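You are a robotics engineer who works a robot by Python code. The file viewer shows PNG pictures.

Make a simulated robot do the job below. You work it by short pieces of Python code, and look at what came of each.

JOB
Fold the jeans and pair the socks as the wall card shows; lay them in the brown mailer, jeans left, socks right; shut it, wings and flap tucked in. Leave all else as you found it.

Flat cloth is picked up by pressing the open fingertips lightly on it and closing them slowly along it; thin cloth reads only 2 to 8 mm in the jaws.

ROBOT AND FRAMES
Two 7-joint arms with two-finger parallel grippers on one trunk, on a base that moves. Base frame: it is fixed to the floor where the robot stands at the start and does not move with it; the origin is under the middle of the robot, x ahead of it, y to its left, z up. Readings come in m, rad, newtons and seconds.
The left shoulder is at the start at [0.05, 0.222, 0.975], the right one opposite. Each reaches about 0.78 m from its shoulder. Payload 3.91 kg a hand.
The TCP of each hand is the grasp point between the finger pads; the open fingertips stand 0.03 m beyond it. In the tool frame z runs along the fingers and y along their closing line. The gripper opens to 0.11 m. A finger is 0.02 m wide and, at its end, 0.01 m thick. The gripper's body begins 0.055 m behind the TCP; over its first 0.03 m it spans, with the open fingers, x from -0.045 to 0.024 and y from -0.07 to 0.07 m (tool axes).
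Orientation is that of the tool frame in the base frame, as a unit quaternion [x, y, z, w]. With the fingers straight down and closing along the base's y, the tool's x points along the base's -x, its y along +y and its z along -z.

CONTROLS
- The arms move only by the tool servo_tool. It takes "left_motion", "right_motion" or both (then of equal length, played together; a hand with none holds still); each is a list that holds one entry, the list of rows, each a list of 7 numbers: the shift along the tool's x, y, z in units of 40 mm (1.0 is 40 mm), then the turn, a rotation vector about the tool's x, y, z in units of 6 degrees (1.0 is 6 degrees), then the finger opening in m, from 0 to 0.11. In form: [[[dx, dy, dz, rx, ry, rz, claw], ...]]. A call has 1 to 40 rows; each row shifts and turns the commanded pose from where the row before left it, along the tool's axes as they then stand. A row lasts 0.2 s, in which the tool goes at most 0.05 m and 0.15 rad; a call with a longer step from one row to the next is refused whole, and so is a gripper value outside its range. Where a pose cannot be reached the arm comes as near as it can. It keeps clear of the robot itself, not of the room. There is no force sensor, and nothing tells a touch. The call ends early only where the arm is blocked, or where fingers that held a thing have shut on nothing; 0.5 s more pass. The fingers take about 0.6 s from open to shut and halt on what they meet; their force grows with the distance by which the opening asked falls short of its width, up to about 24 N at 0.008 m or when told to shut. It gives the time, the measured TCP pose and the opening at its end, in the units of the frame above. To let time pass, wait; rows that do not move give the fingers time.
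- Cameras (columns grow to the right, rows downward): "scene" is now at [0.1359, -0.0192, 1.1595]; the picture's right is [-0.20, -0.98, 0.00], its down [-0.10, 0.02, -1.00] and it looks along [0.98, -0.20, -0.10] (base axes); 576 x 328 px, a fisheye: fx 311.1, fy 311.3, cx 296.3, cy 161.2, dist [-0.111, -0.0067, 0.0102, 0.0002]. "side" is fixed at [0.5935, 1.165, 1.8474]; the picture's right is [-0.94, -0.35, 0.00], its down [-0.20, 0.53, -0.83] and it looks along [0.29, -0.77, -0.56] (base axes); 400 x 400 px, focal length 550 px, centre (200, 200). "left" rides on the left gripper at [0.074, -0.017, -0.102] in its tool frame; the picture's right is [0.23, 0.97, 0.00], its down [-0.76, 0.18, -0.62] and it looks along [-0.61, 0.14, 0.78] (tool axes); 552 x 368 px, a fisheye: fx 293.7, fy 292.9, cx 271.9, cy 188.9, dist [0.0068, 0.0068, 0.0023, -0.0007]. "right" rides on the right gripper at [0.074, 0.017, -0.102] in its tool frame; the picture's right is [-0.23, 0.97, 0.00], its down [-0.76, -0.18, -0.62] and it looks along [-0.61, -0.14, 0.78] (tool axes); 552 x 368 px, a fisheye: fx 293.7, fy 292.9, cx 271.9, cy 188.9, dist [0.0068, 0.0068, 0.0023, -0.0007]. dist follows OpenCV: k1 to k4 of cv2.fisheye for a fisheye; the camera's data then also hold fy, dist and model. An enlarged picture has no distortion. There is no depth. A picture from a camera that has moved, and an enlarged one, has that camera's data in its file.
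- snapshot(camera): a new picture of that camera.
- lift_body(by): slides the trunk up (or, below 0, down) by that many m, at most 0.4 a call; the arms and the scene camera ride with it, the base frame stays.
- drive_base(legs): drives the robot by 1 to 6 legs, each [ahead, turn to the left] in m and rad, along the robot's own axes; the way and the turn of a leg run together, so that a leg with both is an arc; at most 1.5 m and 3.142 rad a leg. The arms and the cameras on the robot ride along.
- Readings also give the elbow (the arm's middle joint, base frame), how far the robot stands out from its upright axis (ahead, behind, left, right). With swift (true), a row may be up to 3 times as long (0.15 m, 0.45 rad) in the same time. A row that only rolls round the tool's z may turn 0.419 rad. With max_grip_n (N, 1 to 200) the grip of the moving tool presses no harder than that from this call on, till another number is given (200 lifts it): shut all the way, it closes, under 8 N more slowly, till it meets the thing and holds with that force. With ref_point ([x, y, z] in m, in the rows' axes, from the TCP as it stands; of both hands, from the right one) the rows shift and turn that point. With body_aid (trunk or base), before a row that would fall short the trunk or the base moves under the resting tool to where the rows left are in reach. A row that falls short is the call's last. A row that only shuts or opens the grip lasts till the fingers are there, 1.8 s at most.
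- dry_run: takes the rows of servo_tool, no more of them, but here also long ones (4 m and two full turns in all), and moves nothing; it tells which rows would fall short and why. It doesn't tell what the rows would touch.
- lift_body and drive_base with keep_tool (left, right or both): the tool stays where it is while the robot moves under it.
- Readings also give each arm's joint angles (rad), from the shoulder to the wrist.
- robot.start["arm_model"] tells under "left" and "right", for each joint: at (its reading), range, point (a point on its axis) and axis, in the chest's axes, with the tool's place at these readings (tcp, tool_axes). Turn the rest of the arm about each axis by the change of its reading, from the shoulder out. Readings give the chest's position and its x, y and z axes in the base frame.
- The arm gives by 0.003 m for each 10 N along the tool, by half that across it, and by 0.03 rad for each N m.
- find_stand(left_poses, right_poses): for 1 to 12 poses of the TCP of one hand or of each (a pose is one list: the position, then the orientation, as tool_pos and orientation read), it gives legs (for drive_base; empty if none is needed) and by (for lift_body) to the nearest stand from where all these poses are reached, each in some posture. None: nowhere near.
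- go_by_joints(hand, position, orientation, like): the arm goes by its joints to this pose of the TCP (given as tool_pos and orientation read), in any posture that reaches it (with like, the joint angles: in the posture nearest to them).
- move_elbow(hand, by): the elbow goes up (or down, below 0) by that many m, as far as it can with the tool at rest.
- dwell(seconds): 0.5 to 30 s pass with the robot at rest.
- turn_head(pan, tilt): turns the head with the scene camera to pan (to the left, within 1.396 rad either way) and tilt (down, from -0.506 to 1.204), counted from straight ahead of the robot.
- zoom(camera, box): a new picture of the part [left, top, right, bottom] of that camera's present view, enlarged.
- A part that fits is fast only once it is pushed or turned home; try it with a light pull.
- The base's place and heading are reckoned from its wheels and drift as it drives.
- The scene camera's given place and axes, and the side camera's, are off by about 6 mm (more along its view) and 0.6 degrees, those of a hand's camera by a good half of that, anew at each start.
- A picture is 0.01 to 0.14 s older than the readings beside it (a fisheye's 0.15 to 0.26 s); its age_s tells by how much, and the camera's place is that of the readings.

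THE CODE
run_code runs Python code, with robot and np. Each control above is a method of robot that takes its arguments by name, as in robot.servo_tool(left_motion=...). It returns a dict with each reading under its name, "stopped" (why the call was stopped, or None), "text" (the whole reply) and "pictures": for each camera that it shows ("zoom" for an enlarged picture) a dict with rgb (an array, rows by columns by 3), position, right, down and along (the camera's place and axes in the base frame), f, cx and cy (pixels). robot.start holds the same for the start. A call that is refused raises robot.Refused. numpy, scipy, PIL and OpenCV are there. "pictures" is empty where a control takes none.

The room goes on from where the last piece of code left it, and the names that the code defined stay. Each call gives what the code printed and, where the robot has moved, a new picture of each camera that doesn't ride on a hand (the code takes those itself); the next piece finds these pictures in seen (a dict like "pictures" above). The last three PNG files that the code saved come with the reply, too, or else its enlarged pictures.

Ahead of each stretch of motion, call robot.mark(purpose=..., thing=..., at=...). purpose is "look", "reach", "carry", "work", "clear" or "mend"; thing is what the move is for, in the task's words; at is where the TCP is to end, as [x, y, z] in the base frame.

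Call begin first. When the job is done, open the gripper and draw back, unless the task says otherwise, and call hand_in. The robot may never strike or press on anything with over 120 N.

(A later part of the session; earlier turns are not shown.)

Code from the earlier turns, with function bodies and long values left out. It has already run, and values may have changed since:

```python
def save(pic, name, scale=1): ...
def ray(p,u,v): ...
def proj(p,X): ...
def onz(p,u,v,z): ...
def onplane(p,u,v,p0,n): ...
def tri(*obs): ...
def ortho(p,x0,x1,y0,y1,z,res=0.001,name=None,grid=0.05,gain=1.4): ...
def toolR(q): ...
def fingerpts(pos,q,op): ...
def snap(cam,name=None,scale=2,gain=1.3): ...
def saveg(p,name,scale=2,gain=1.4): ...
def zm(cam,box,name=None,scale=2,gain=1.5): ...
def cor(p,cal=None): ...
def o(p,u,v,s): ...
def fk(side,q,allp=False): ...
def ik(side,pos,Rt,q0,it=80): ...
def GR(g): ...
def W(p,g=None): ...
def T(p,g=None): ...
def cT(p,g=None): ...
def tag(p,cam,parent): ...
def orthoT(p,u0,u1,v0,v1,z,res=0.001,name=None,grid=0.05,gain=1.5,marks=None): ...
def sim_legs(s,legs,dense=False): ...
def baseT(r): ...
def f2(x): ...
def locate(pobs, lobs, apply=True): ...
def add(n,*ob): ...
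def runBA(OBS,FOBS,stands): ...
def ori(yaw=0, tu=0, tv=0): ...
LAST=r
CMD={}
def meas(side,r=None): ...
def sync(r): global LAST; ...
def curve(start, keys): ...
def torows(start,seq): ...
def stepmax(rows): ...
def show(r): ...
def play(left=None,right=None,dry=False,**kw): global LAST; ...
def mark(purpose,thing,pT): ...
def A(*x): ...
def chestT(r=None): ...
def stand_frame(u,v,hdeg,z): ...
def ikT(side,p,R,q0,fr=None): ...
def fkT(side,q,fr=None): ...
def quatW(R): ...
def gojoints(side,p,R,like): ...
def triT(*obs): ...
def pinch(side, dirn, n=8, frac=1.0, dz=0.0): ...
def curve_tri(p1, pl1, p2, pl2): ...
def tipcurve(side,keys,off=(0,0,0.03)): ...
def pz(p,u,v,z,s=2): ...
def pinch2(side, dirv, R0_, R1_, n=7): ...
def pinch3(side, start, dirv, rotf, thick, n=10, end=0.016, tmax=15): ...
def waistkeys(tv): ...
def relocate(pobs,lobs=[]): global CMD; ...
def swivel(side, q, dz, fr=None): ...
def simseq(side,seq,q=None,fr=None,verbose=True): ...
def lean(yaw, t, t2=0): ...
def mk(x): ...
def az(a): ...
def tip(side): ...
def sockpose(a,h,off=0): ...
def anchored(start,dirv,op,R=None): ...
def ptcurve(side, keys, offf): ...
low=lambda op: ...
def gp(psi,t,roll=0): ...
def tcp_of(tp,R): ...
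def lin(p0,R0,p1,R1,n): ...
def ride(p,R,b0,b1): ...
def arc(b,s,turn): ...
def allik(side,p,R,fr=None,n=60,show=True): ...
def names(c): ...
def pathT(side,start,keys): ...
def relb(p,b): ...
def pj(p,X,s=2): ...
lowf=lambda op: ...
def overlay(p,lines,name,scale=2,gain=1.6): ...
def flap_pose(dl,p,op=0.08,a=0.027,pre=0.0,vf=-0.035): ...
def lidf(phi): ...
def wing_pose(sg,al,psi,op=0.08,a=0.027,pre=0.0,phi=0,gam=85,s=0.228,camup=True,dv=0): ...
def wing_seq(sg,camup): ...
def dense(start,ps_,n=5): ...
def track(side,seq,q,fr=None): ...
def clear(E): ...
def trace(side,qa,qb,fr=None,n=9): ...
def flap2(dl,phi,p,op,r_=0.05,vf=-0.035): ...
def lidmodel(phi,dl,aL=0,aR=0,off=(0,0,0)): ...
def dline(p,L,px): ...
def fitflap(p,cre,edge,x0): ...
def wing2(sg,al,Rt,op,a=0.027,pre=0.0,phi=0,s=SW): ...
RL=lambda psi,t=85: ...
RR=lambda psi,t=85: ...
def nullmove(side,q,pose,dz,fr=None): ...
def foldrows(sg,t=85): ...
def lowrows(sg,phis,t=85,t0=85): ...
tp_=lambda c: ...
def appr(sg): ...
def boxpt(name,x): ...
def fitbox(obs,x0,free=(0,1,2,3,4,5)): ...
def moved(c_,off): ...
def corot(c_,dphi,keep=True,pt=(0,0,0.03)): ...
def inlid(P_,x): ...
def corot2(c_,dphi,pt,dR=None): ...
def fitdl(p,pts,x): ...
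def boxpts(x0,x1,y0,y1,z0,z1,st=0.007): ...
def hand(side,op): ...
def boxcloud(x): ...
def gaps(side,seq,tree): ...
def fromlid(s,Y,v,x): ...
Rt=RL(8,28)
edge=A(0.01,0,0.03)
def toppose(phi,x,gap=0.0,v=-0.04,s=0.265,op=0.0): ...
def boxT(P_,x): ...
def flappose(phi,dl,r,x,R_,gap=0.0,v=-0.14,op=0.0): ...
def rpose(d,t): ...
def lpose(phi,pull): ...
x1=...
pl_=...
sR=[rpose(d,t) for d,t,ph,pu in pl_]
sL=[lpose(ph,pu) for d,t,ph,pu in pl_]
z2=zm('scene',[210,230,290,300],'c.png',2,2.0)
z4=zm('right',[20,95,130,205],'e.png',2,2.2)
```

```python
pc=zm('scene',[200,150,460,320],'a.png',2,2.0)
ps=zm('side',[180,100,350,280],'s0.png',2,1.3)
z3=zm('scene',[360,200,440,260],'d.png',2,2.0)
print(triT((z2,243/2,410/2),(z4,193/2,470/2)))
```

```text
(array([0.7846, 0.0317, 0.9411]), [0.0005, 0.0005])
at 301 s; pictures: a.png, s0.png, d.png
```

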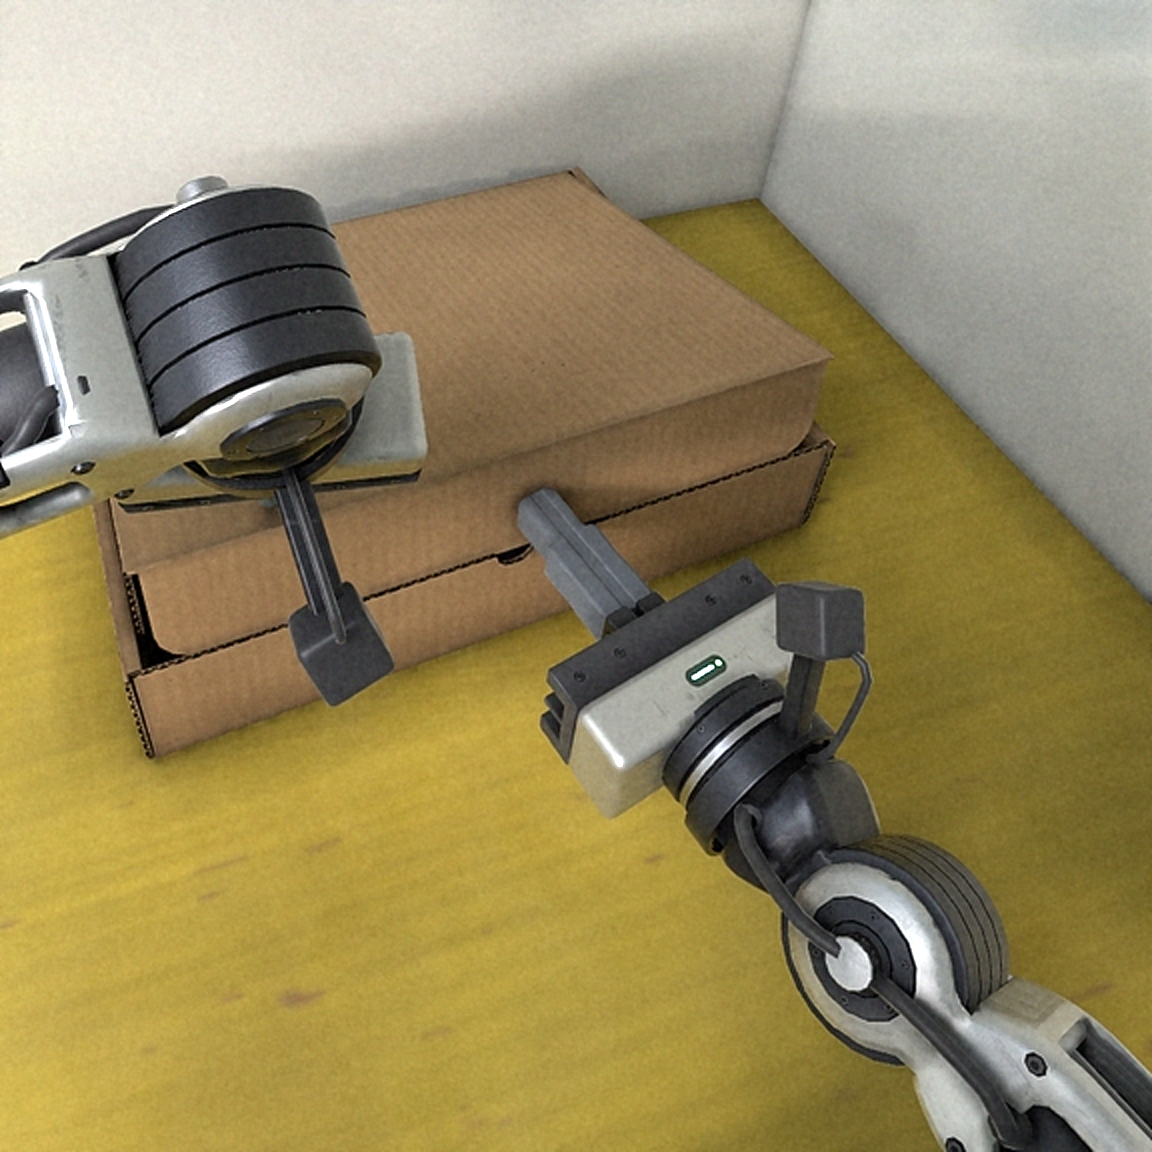

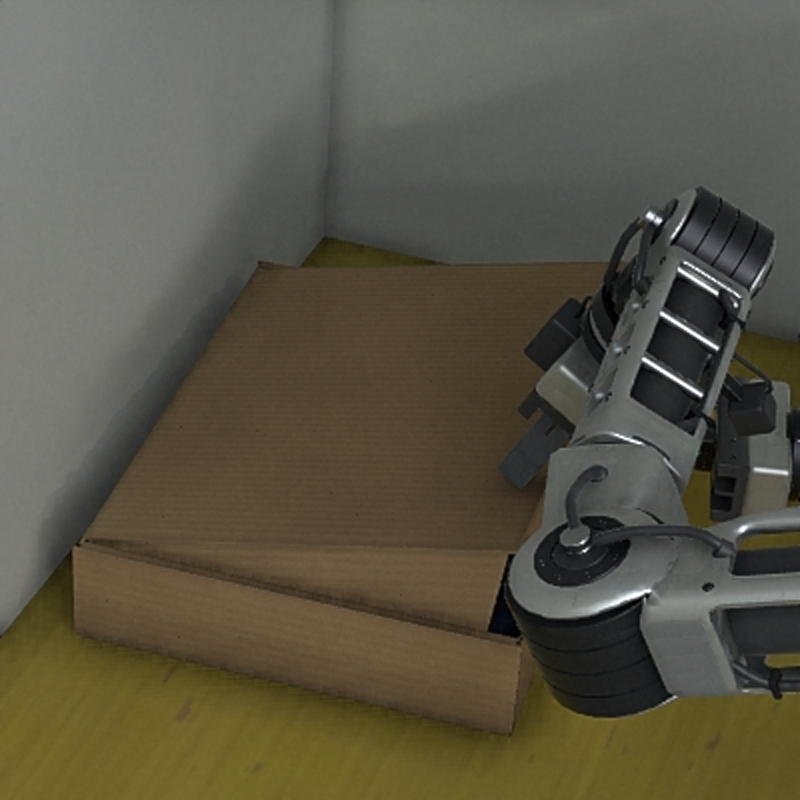

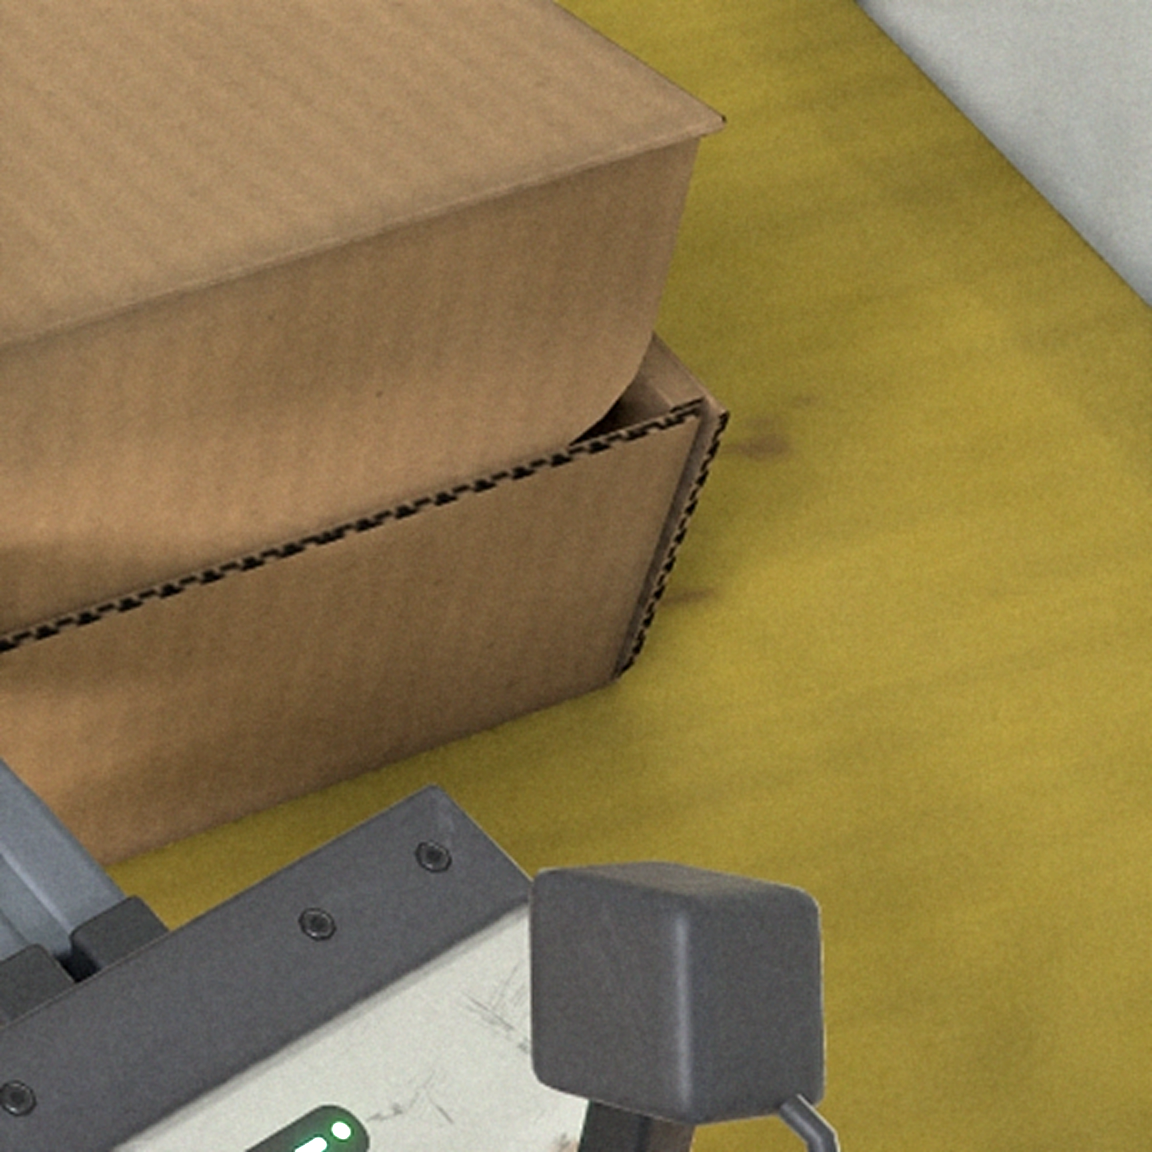

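```python
x1=fitbox([(z2,'FLtop',246,813),(z2,'FLbot',343,1090),(z3,'FRtop',729,413),(z3,'FRbot',618,680),(z4,'FLtop',493,961),(z4,'Lcr',193,470),(z2,'Lcr',243,410),(z3,'Rcr',725,121),(ps,'BLtop',74,546),(ps,'FLbot',513,735)],x1,free=(0,1,2,3))
xb=x1.copy()
con=CMD['left'][0]+CMD['left'][1].apply(edge); s_,Y_,v_=inlid(con,xb); print('contact',s_,Y_,v_)
s1=min(s_,0.277)
def lp(phi): return toppose(phi,xb,v=v_,s=s1)
pR,RR_,_=CMD['right']; back=-RR_.apply([0,0,1])
sL=[lp(p_) for p_ in(77.8,79.2,81.0)]
sR=[(pR+back*d+A(0,0,dz),RR_,0.0) for d,dz in((0.001,-0.001),(0.006,-0.001),(0.016,0.001))]
print([tp_(c).round(4) for c in sL],tp_(CMD['left']).round(4), tp_(lp(90)).round(4))
Q,E,er,Wr=track('left',[lp(p_) for p_ in(78,82,86,90.5)],np.array(LAST['left_joint angles'])); print(Q[-1].round(2),E[-1].round(3),er.max())
print(gaps('left',[lp(90)],boxcloud(np.r_[xb[:3],90,88,88,90])))
mark('work','mailer lid',lp(90)[0])
r=play(sL,sR)
pr=snap('right','r0.png',2,1.5)
```

```text
[ 0.0103  0.0106  4.9299 77.3278 86.     86.     74.    ] res mm [-0.3  0.6 -0.5  1.3  0.5  1.2  3.3  0.   0.5  1.7  2.1 -0.3 -0.3 -1.7
 -3.4 -0.5  0.8  2.6 -0.5  0. ]
contact 0.282795331212113 6.577706758604672e-05 -0.03894206587211137
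[array([ 0.8171, -0.0405,  0.9412]), array([ 0.8157, -0.0407,  0.9346]), array([ 0.8141, -0.0408,  0.926 ])] [ 0.8116 -0.041   0.9432] [ 0.8105 -0.0411  0.8827]
[ 1.07  0.13 -1.47  1.67  0.6  -1.54  1.34] [0.668 0.259 1.062] 7.166837492728612e-05
[[  2  72 107  78]]
t 302.0 stopped: None chest z 1.2029
left pos [ 0.8016 -0.0398  0.9543] err mm [ 1.4 -1.   1.8] rot err [-0.1 -0.  -0.2] open 0.0 q [1.143, 0.119, -1.398, 1.707, 0.681, -1.621, 1.319] elbow [0.678 0.257 1.083]
right pos [ 0.7528 -0.1761  0.9054] err mm [0.6 0.4 2. ] rot err [ 0.   0.3 -0.2] open 0.0 q [-0.49, 0.332, -0.155, 2.053, -2.238, -0.075, -0.689] elbow [ 0.293 -0.299  0.944]
at 302 s; pictures: scene, side, r0.png
```

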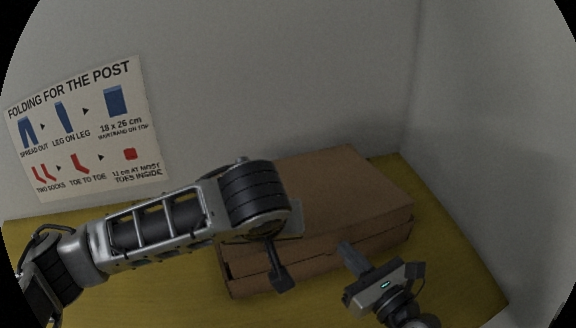

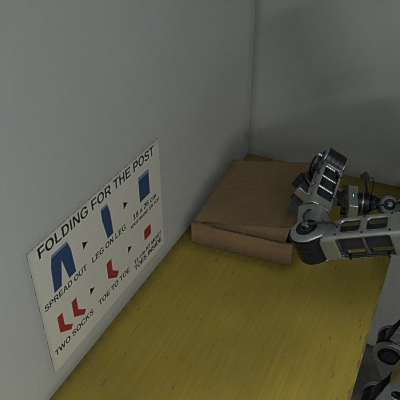

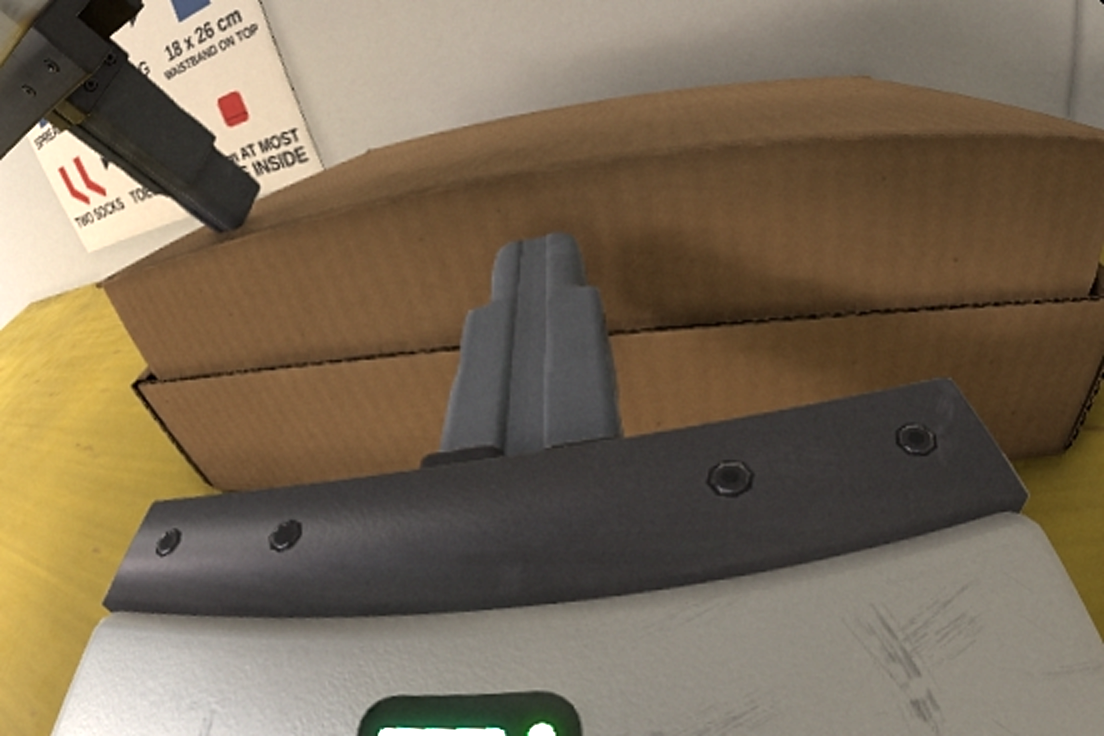

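```python
sL=[lp(p_) for p_ in(82.3,84.5,86.8,88.6,89.8,90.3)]
pR,RR_,_=CMD['right']
sR=[(pR+back*d+A(0,-0.3*d,0.5*d),RR_,0.0) for d in(0.005,0.014,0.025,0.034,0.039,0.04)]
Q,E,er,Wr=track('right',sR,np.array(LAST['right_joint angles'])); print(Q[-1].round(2),E[-1].round(3),clear(E))
mark('work','mailer lid',sL[-1][0])
r=play(sL,sR)
pr=snap('right','r0.png',2,1.5)
pc=zm('scene',[200,150,460,320],'a.png',2,2.0)
ps=zm('side',[180,140,330,280],'s0.png',2,1.5)
```

```text
[-0.66  0.45 -0.1   2.18 -2.21 -0.15 -0.64] [ 0.26  -0.332  0.978] (np.float64(0.11294358077663914), np.float64(0.19669210762731842))
t 303.8 stopped: None chest z 1.2029
left pos [ 0.7978 -0.0403  0.9097] err mm [ 1.3 -1.1  2. ] rot err [-0. -0. -0.] open 0.0 q [1.068, 0.12, -1.454, 1.663, 0.6, -1.545, 1.332] elbow [0.668 0.258 1.061]
right pos [ 0.7133 -0.1973  0.9254] err mm [-0.1  0.8  2. ] rot err [-0.   0.2 -0.1] open 0.0 q [-0.661, 0.428, -0.093, 2.189, -2.203, -0.129, -0.66] elbow [ 0.258 -0.327  0.976]
at 304 s; pictures: scene, side, r0.png, a.png, s0.png
```

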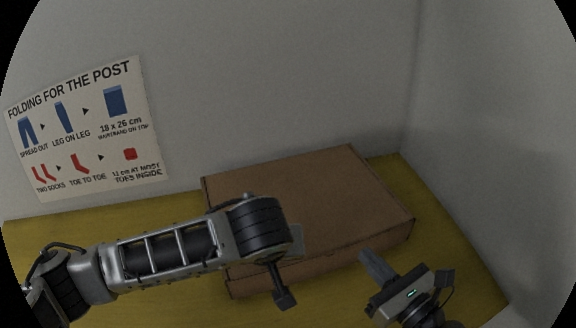

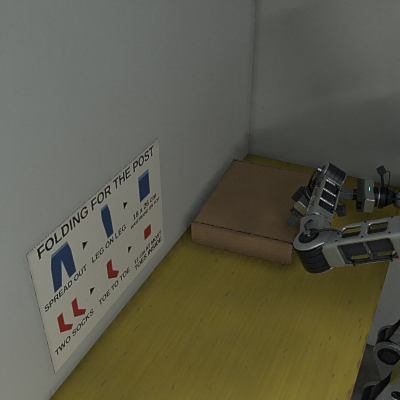

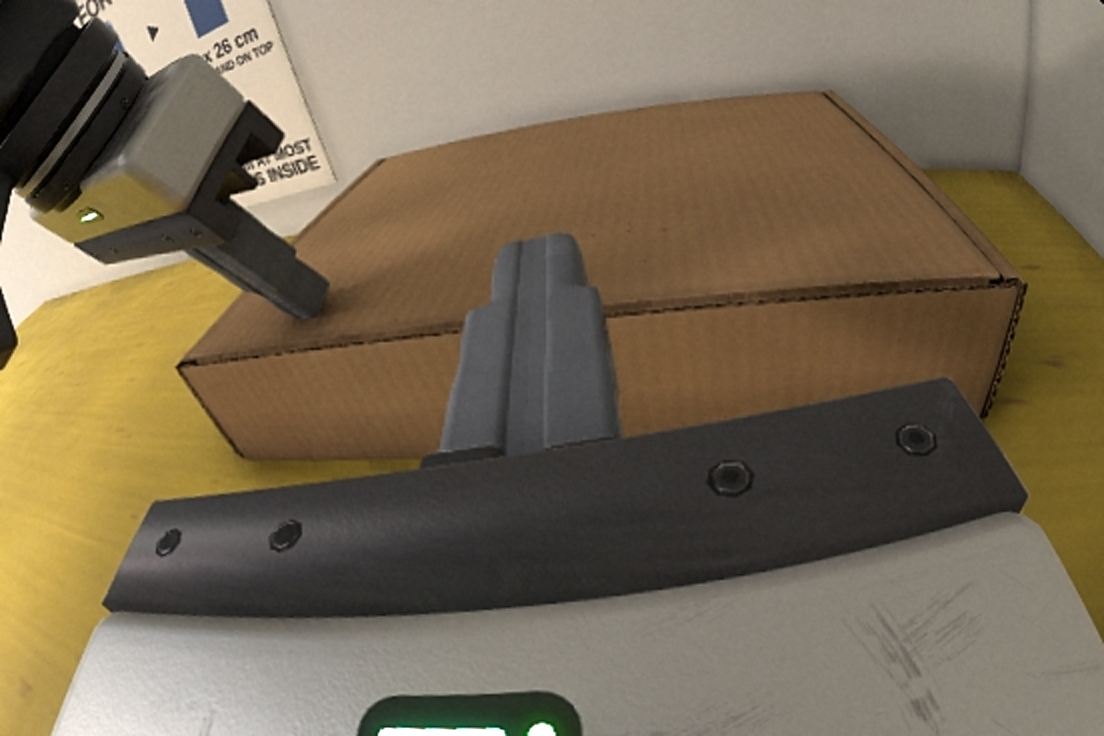

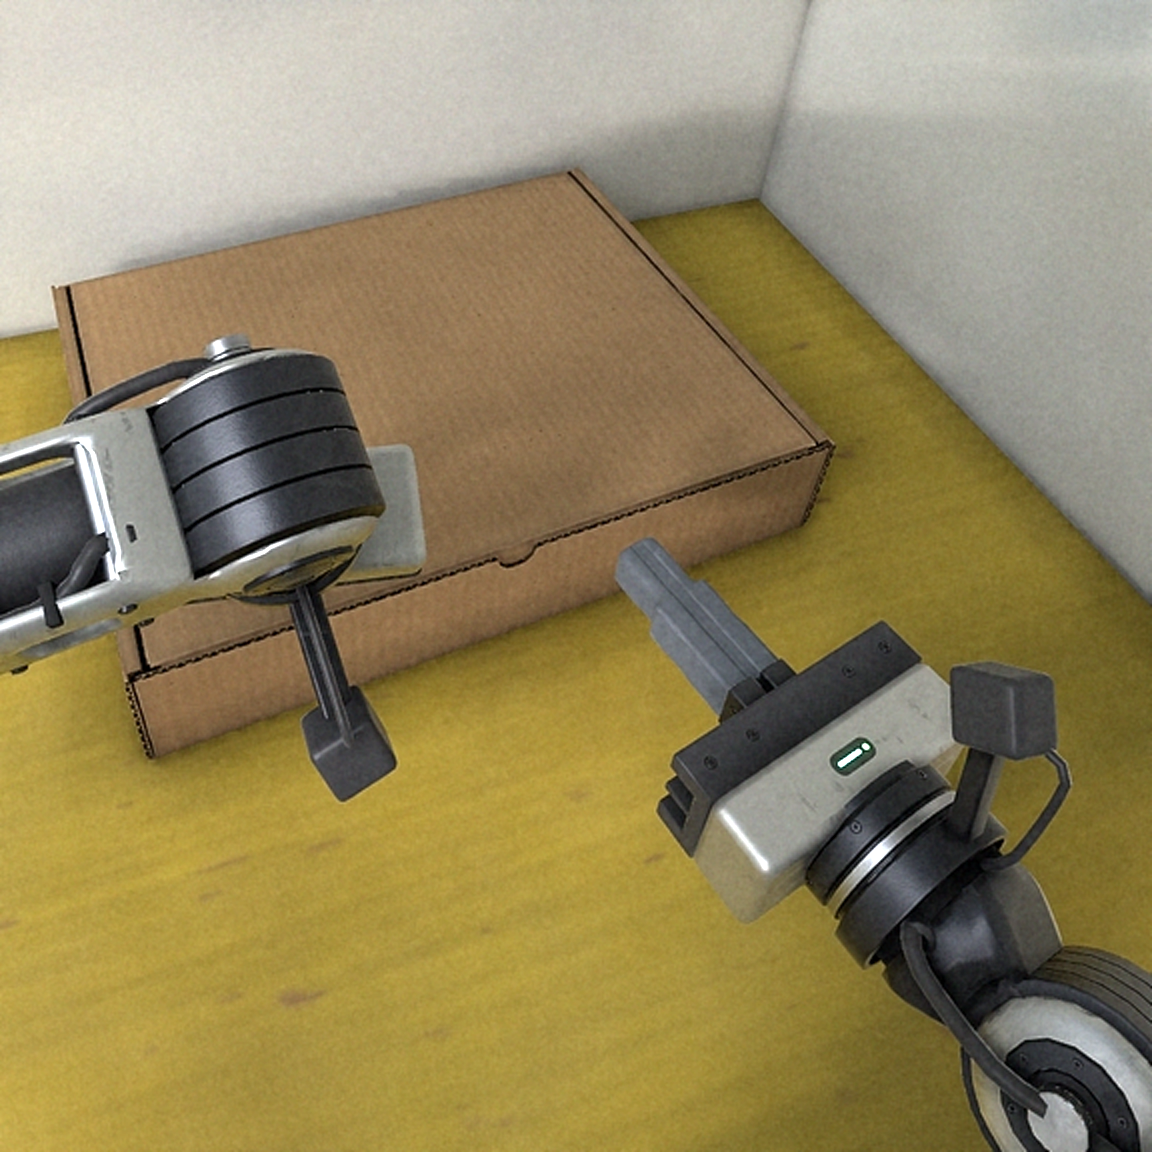

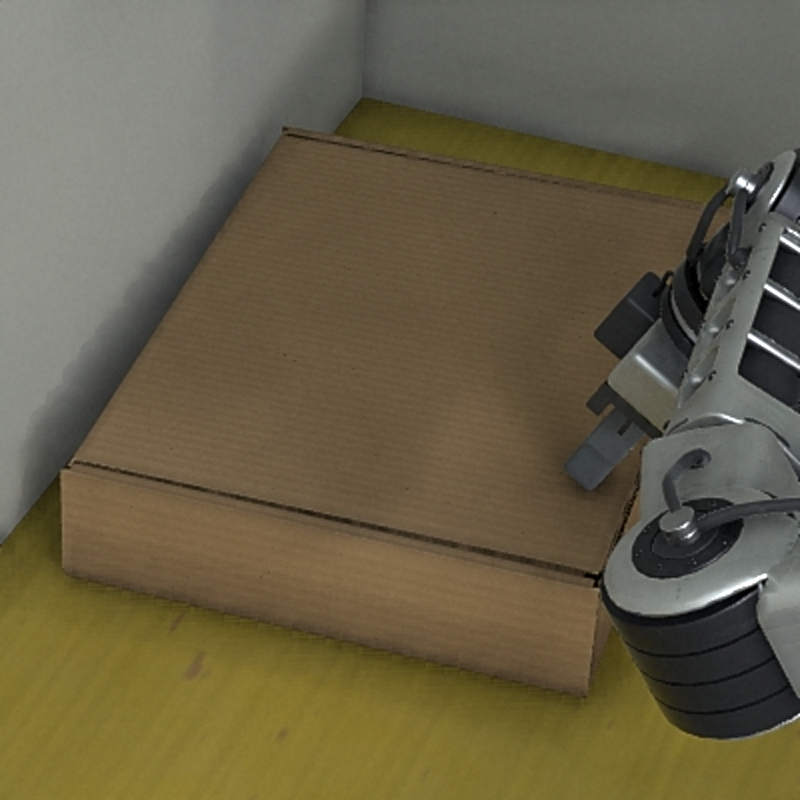

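```python
z5=zm('right',[460,110,530,170],'b.png',2,2.0)
z4=zm('right',[75,140,175,210],'e.png',2,2.2)
z3=zm('scene',[380,200,430,250],'d.png',2,2.0)
```

```text
at 304 s; pictures: b.png, e.png, d.png
```

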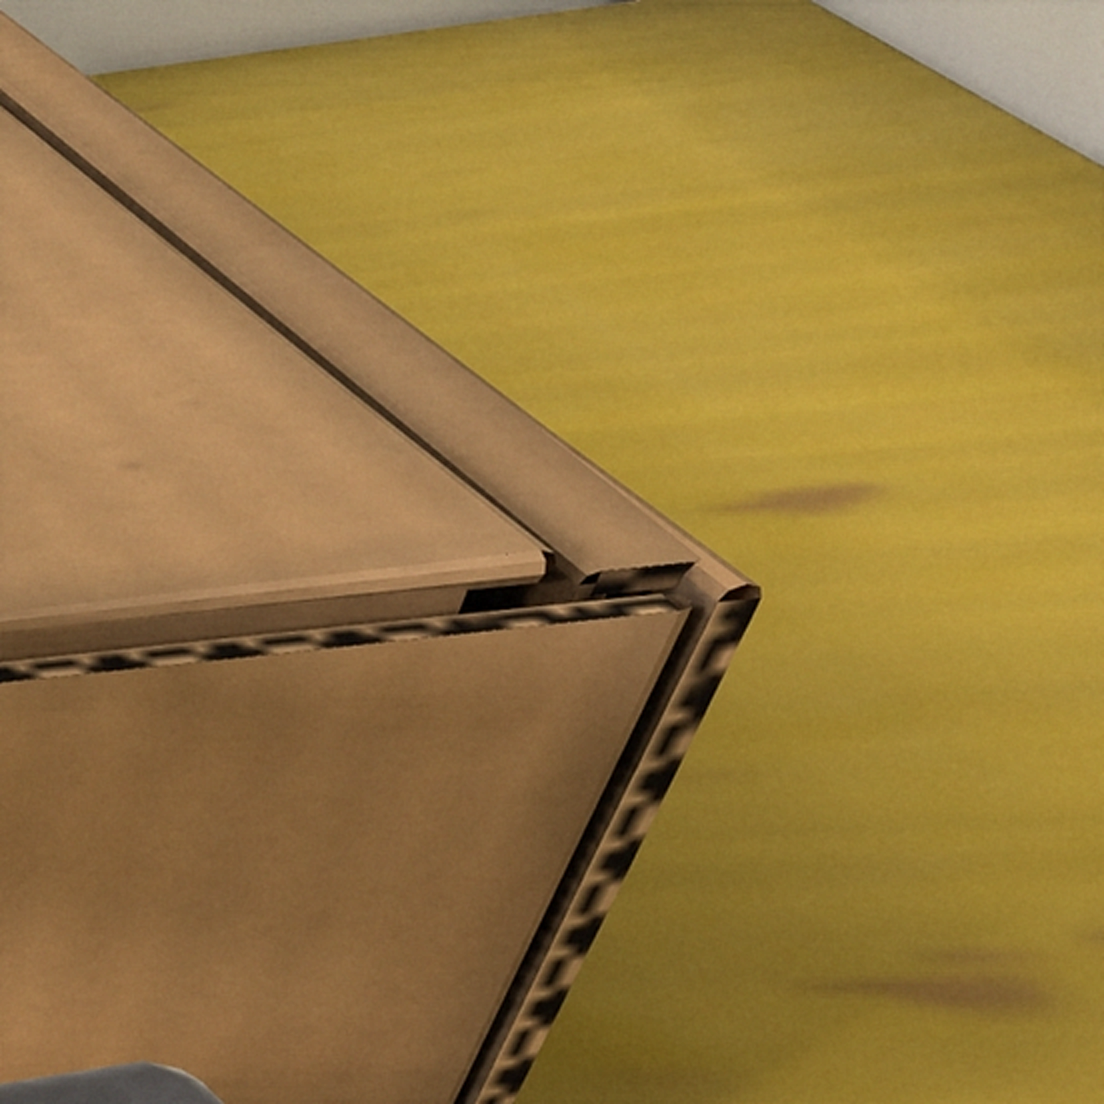

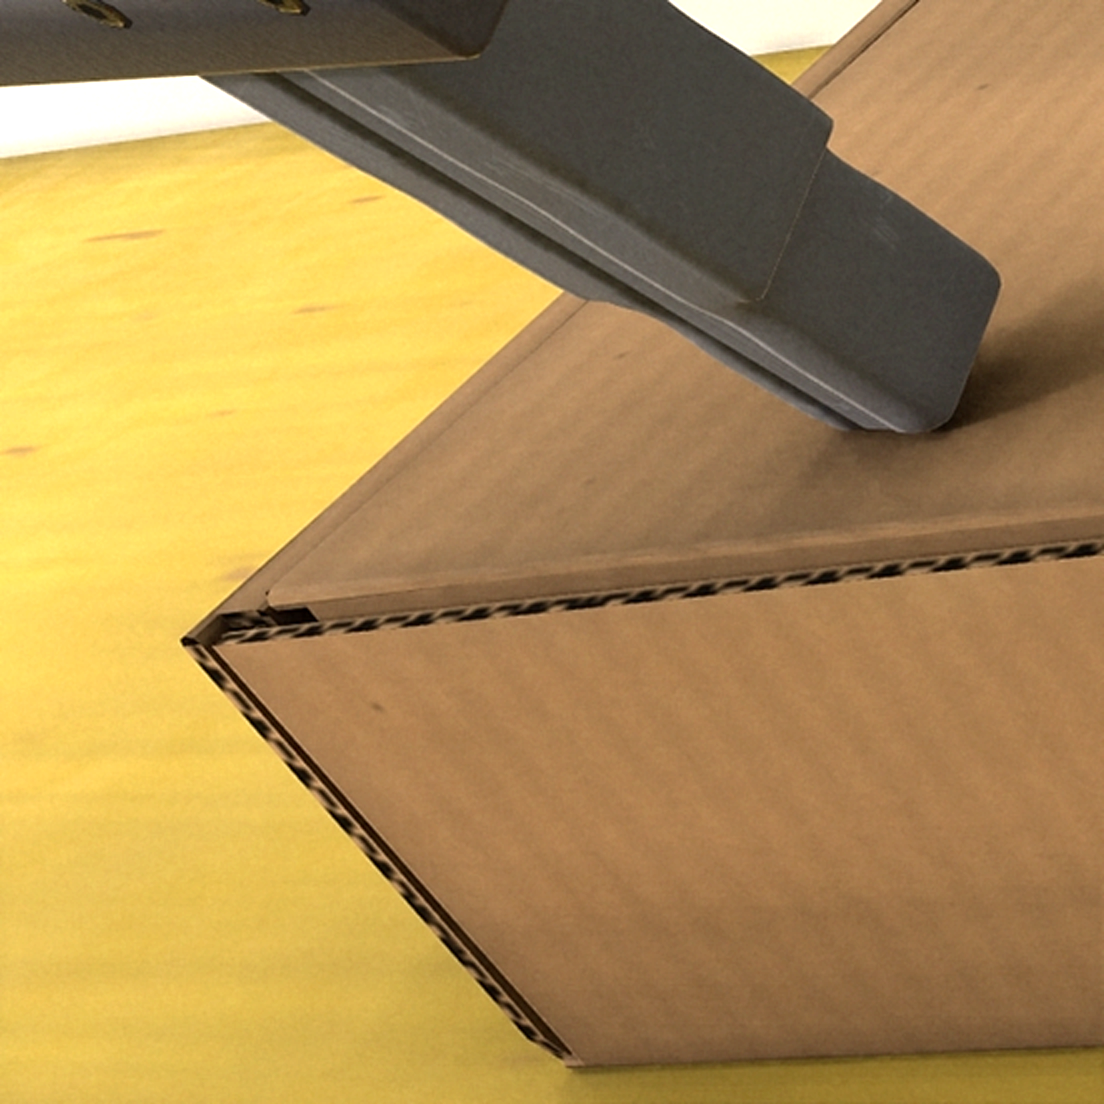

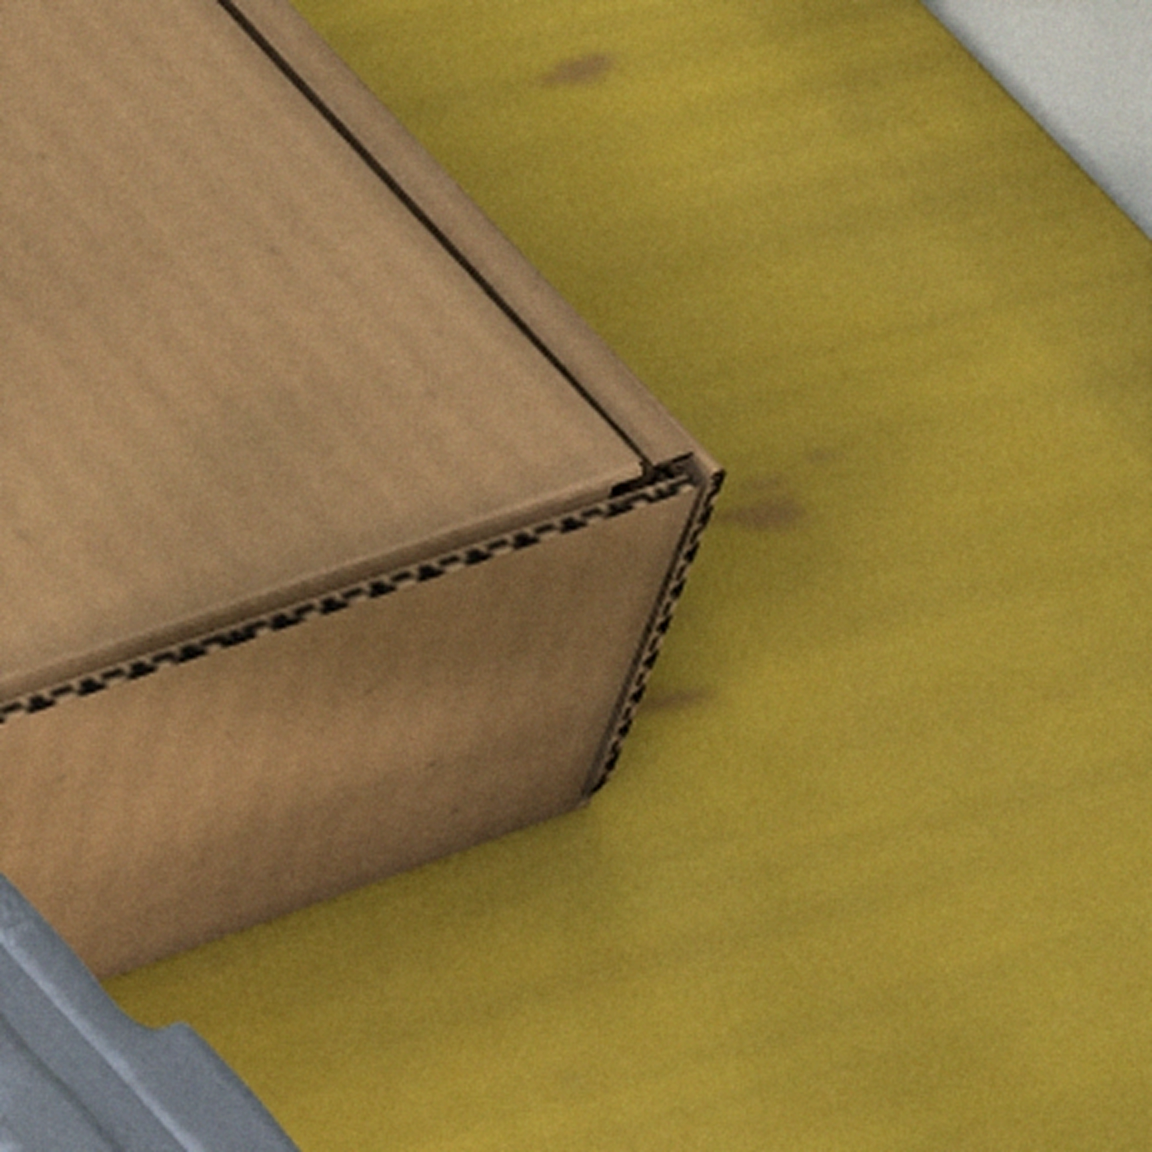

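```python
press=[lp(p_) for p_ in(90.8,91.15,91.2)]
t0=tp_(press[-1])
up=pathT('left',press[-1],[(2,t0+A(-0.002,0.0,0.02),Rt,0.01),(5,t0+A(-0.04,0.035,0.085),None,0.05),(9,t0+A(-0.11,0.11,0.13),Rt,0.08)])
tr=tp_(CMD['right'])
upR=tipcurve('right',[(9,tr+A(-0.035,-0.035,0.05),RR(14,84),0.08)])
for sd,sq in(('left',press+up),('right',upR)):
    Q,E,er,Wr=track(sd,sq,np.array(LAST[sd+'_joint angles'])); print(sd,Q.min(0).round(2),Q.max(0).round(2),E[-1].round(3),er.max().round(4),clear(E),Wr[-1].round(3))
tb=boxcloud(np.r_[xb[:3],90,88,88,90])
print(gaps('left',up,tb).T); print(gaps('right',upR,tb).T)
r=play(press+up,[CMD['right']]*3+upR,dry=True)
```

```text
left [ 1.06  0.12 -1.46  1.66  0.59 -1.98  1.33] [ 1.17  0.42 -1.24  2.4   0.9  -1.53  1.55] [0.665 0.346 1.101] 0.0001 (np.float64(0.703629975980455), np.float64(0.18351633930966166)) [0.598 0.083 1.201]
right [-0.87  0.37 -0.09  2.19 -2.2  -0.14 -0.65] [-0.67  0.45  0.21  2.45 -2.14  0.14 -0.61] [ 0.21  -0.318  1.011] 0.0002 (np.float64(0.1132243858526716), np.float64(0.239966163702231)) [ 0.495 -0.279  0.996]
[[  2  16  35  60  82 100 125 145 153]
 [ 73  86 107 135 160 183 208 228 236]
 [108 119 139 167 192 215 240 263 272]
 [ 79  92 112 137 157 173 187 198 202]]
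[[ 63  68  76  85  95 105 113 118 120]
 [127 132 139 148 158 167 175 181 183]
 [190 196 204 214 224 234 243 249 251]
 [ 79  85  93 103 113 122 130 136 138]]
{'left_motion': (np.float64(0.037), np.float64(0.0)), 'right_motion': (np.float64(0.012), np.float64(0.017))}
every row is in reach
at 304 s; pictures: scene, side
```

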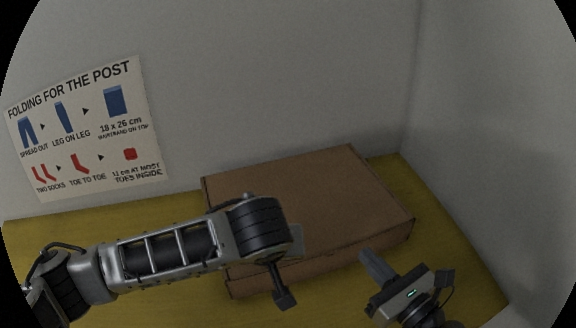

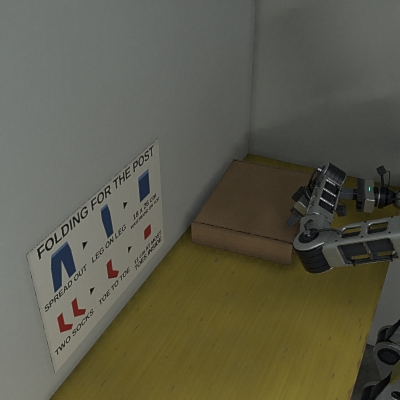

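```python
print(tp_(CMD['left']).round(4), tp_(press[-1]).round(4))
mark('work','mailer lid',press[-1][0])
r=play(press,None)
z5=zm('right',[460,110,530,170],'b.png',2,2.0)
z4=zm('right',[75,140,175,210],'e.png',2,2.2)
```

```text
[ 0.8105 -0.0411  0.8812] [ 0.8105 -0.0411  0.8769]
t 304.6 stopped: None chest z 1.2025
left pos [ 0.7978 -0.0403  0.9057] err mm [ 1.2 -1.1  2.3] rot err [ 0.  -0.  -0.1] open 0.0 q [1.075, 0.122, -1.473, 1.66, 0.606, -1.529, 1.342] elbow [0.669 0.258 1.063]
right pos [ 0.7134 -0.1972  0.9254] err mm [-0.   0.9  2. ] rot err [-0.   0.2 -0.1] open 0.0 q [-0.661, 0.428, -0.091, 2.19, -2.203, -0.127, -0.66] elbow [ 0.257 -0.327  0.976]
at 305 s; pictures: scene, side, b.png, e.png
```

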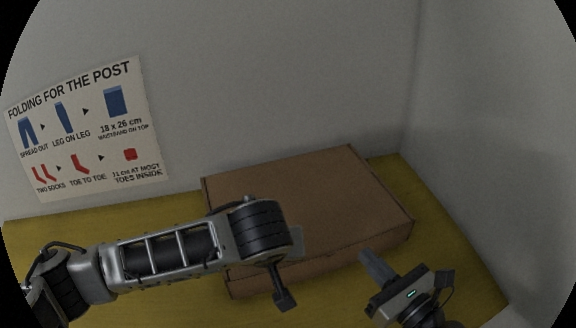

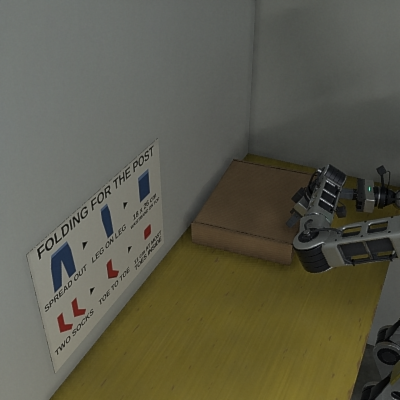

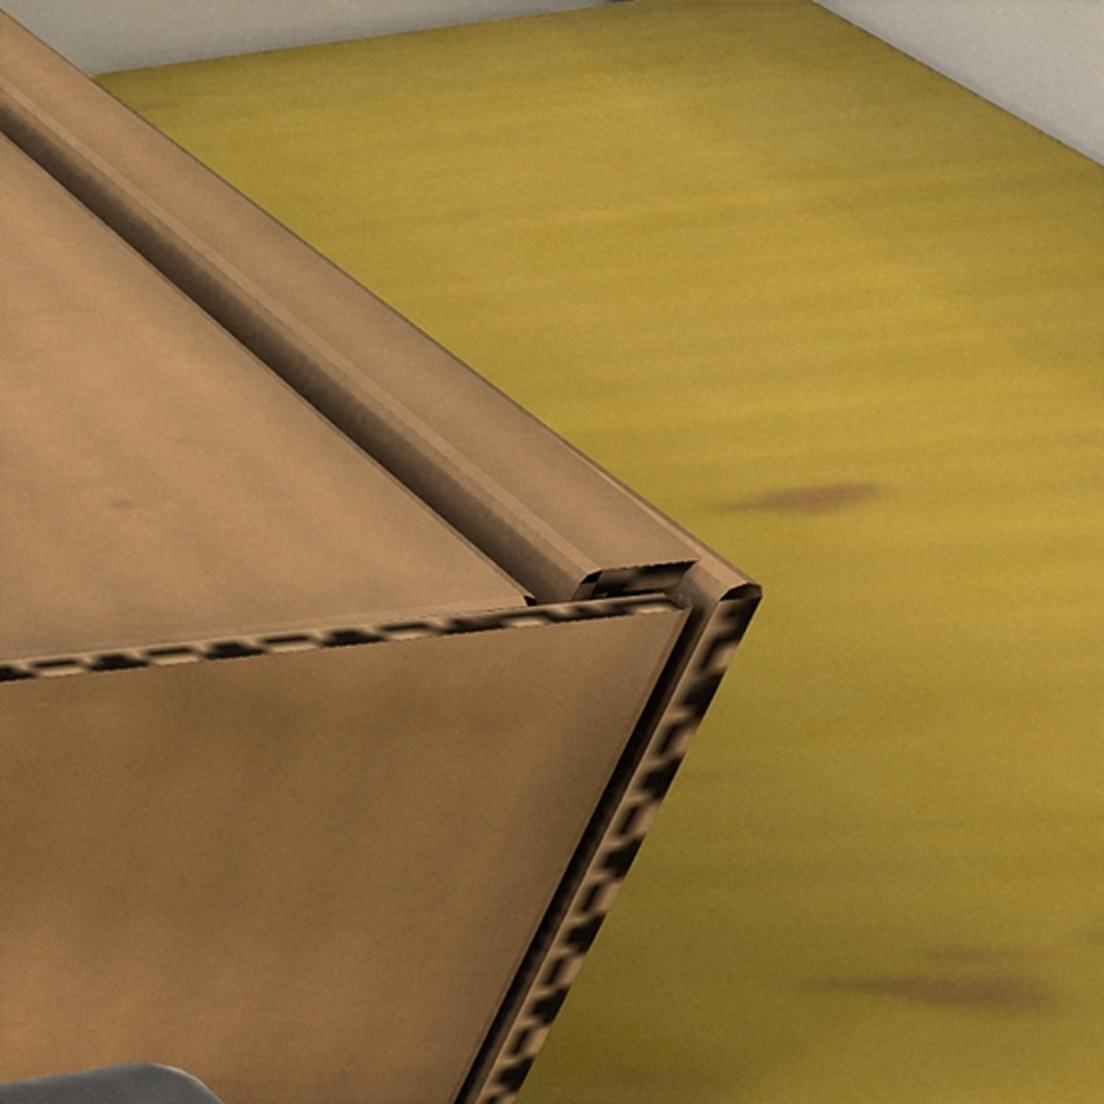

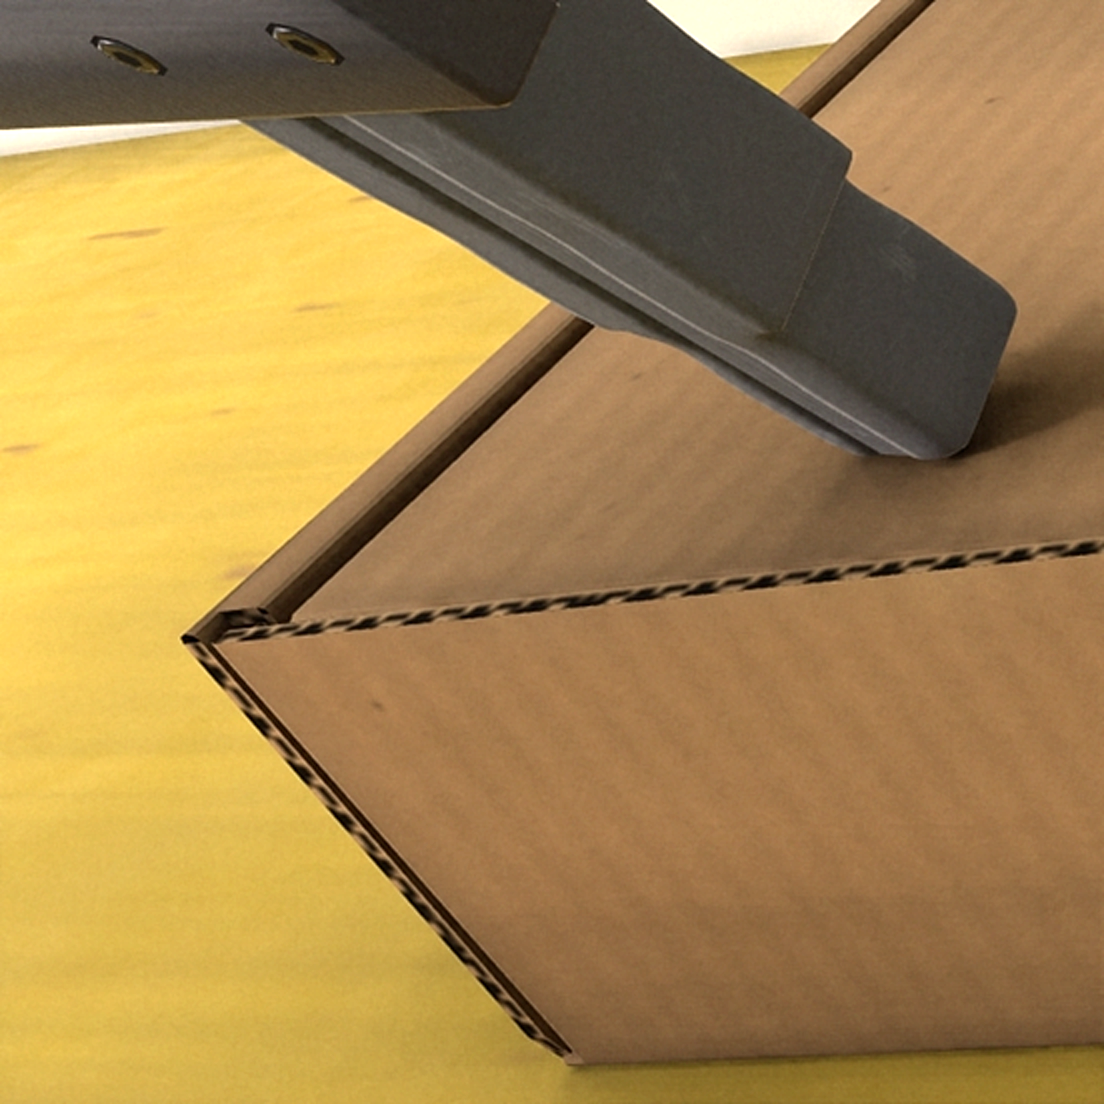

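```python
t0=tp_(CMD['left'])
up=tipcurve('left',[(2,t0+A(-0.002,0.0,0.02),Rt,0.01),(5,t0+A(-0.04,0.035,0.085),None,0.05),(9,t0+A(-0.10,0.11,0.13),RL(8,40),0.08)])
upR=tipcurve('right',[(9,tp_(CMD['right'])+A(-0.03,-0.035,0.045),RR(14,84),0.08)])
ok=True
for sd,sq in(('left',up),('right',upR)):
    Q,E,er,Wr=track(sd,sq,np.array(LAST[sd+'_joint angles'])); print(sd,Q.min(0).round(2),Q.max(0).round(2),er.max().round(4),clear(E)); ok&=er.max()<0.003
g=gaps('left',up,tb); print(g.T); ok&=g[1:,0].min()>8
if ok:
    mark('clear','mailer',up[-1][0])
    r=play(up,upR)
    pc=zm('scene',[180,130,440,320],'a.png',2,2.0)
    ps=zm('side',[180,140,330,280],'s0.png',2,1.5)
    pr=snap('right','r0.png',2,1.5)
```

```text
left [ 1.08  0.13 -1.47  1.67  0.61 -1.96  1.35] [ 1.17  0.44 -1.38  2.48  0.65 -1.54  1.58] 0.0015 (np.float64(0.7041097126778446), np.float64(0.18891005394011845))
right [-0.85  0.37 -0.09  2.19 -2.2  -0.14 -0.65] [-0.67  0.45  0.2   2.43 -2.14  0.15 -0.61] 0.0002 (np.float64(0.11341499168176196), np.float64(0.23966749889689015))
[[  2  16  35  60  81  98 121 139 146]
 [ 73  86 106 133 157 178 201 220 228]
 [108 119 139 165 188 208 230 249 257]
 [ 79  92 112 136 156 172 186 196 200]]
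t 306.9 stopped: None chest z 1.2034
left pos [0.6926 0.0714 1.0301] err mm [ 1.2 -0.2  0.2] rot err [-0.4 -0.1 -0.2] open 0.0799 q [1.351, 0.469, -1.529, 2.489, 0.707, -1.843, 1.719] elbow [0.673 0.359 1.144]
right pos [ 0.6838 -0.2323  0.9738] err mm [0.2 0.8 2.3] rot err [ 0.1  0.3 -0.2] open 0.0799 q [-0.841, 0.346, 0.204, 2.436, -2.149, 0.176, -0.613] elbow [ 0.214 -0.31   1.003]
at 307 s; pictures: scene, side, a.png, s0.png, r0.png
```

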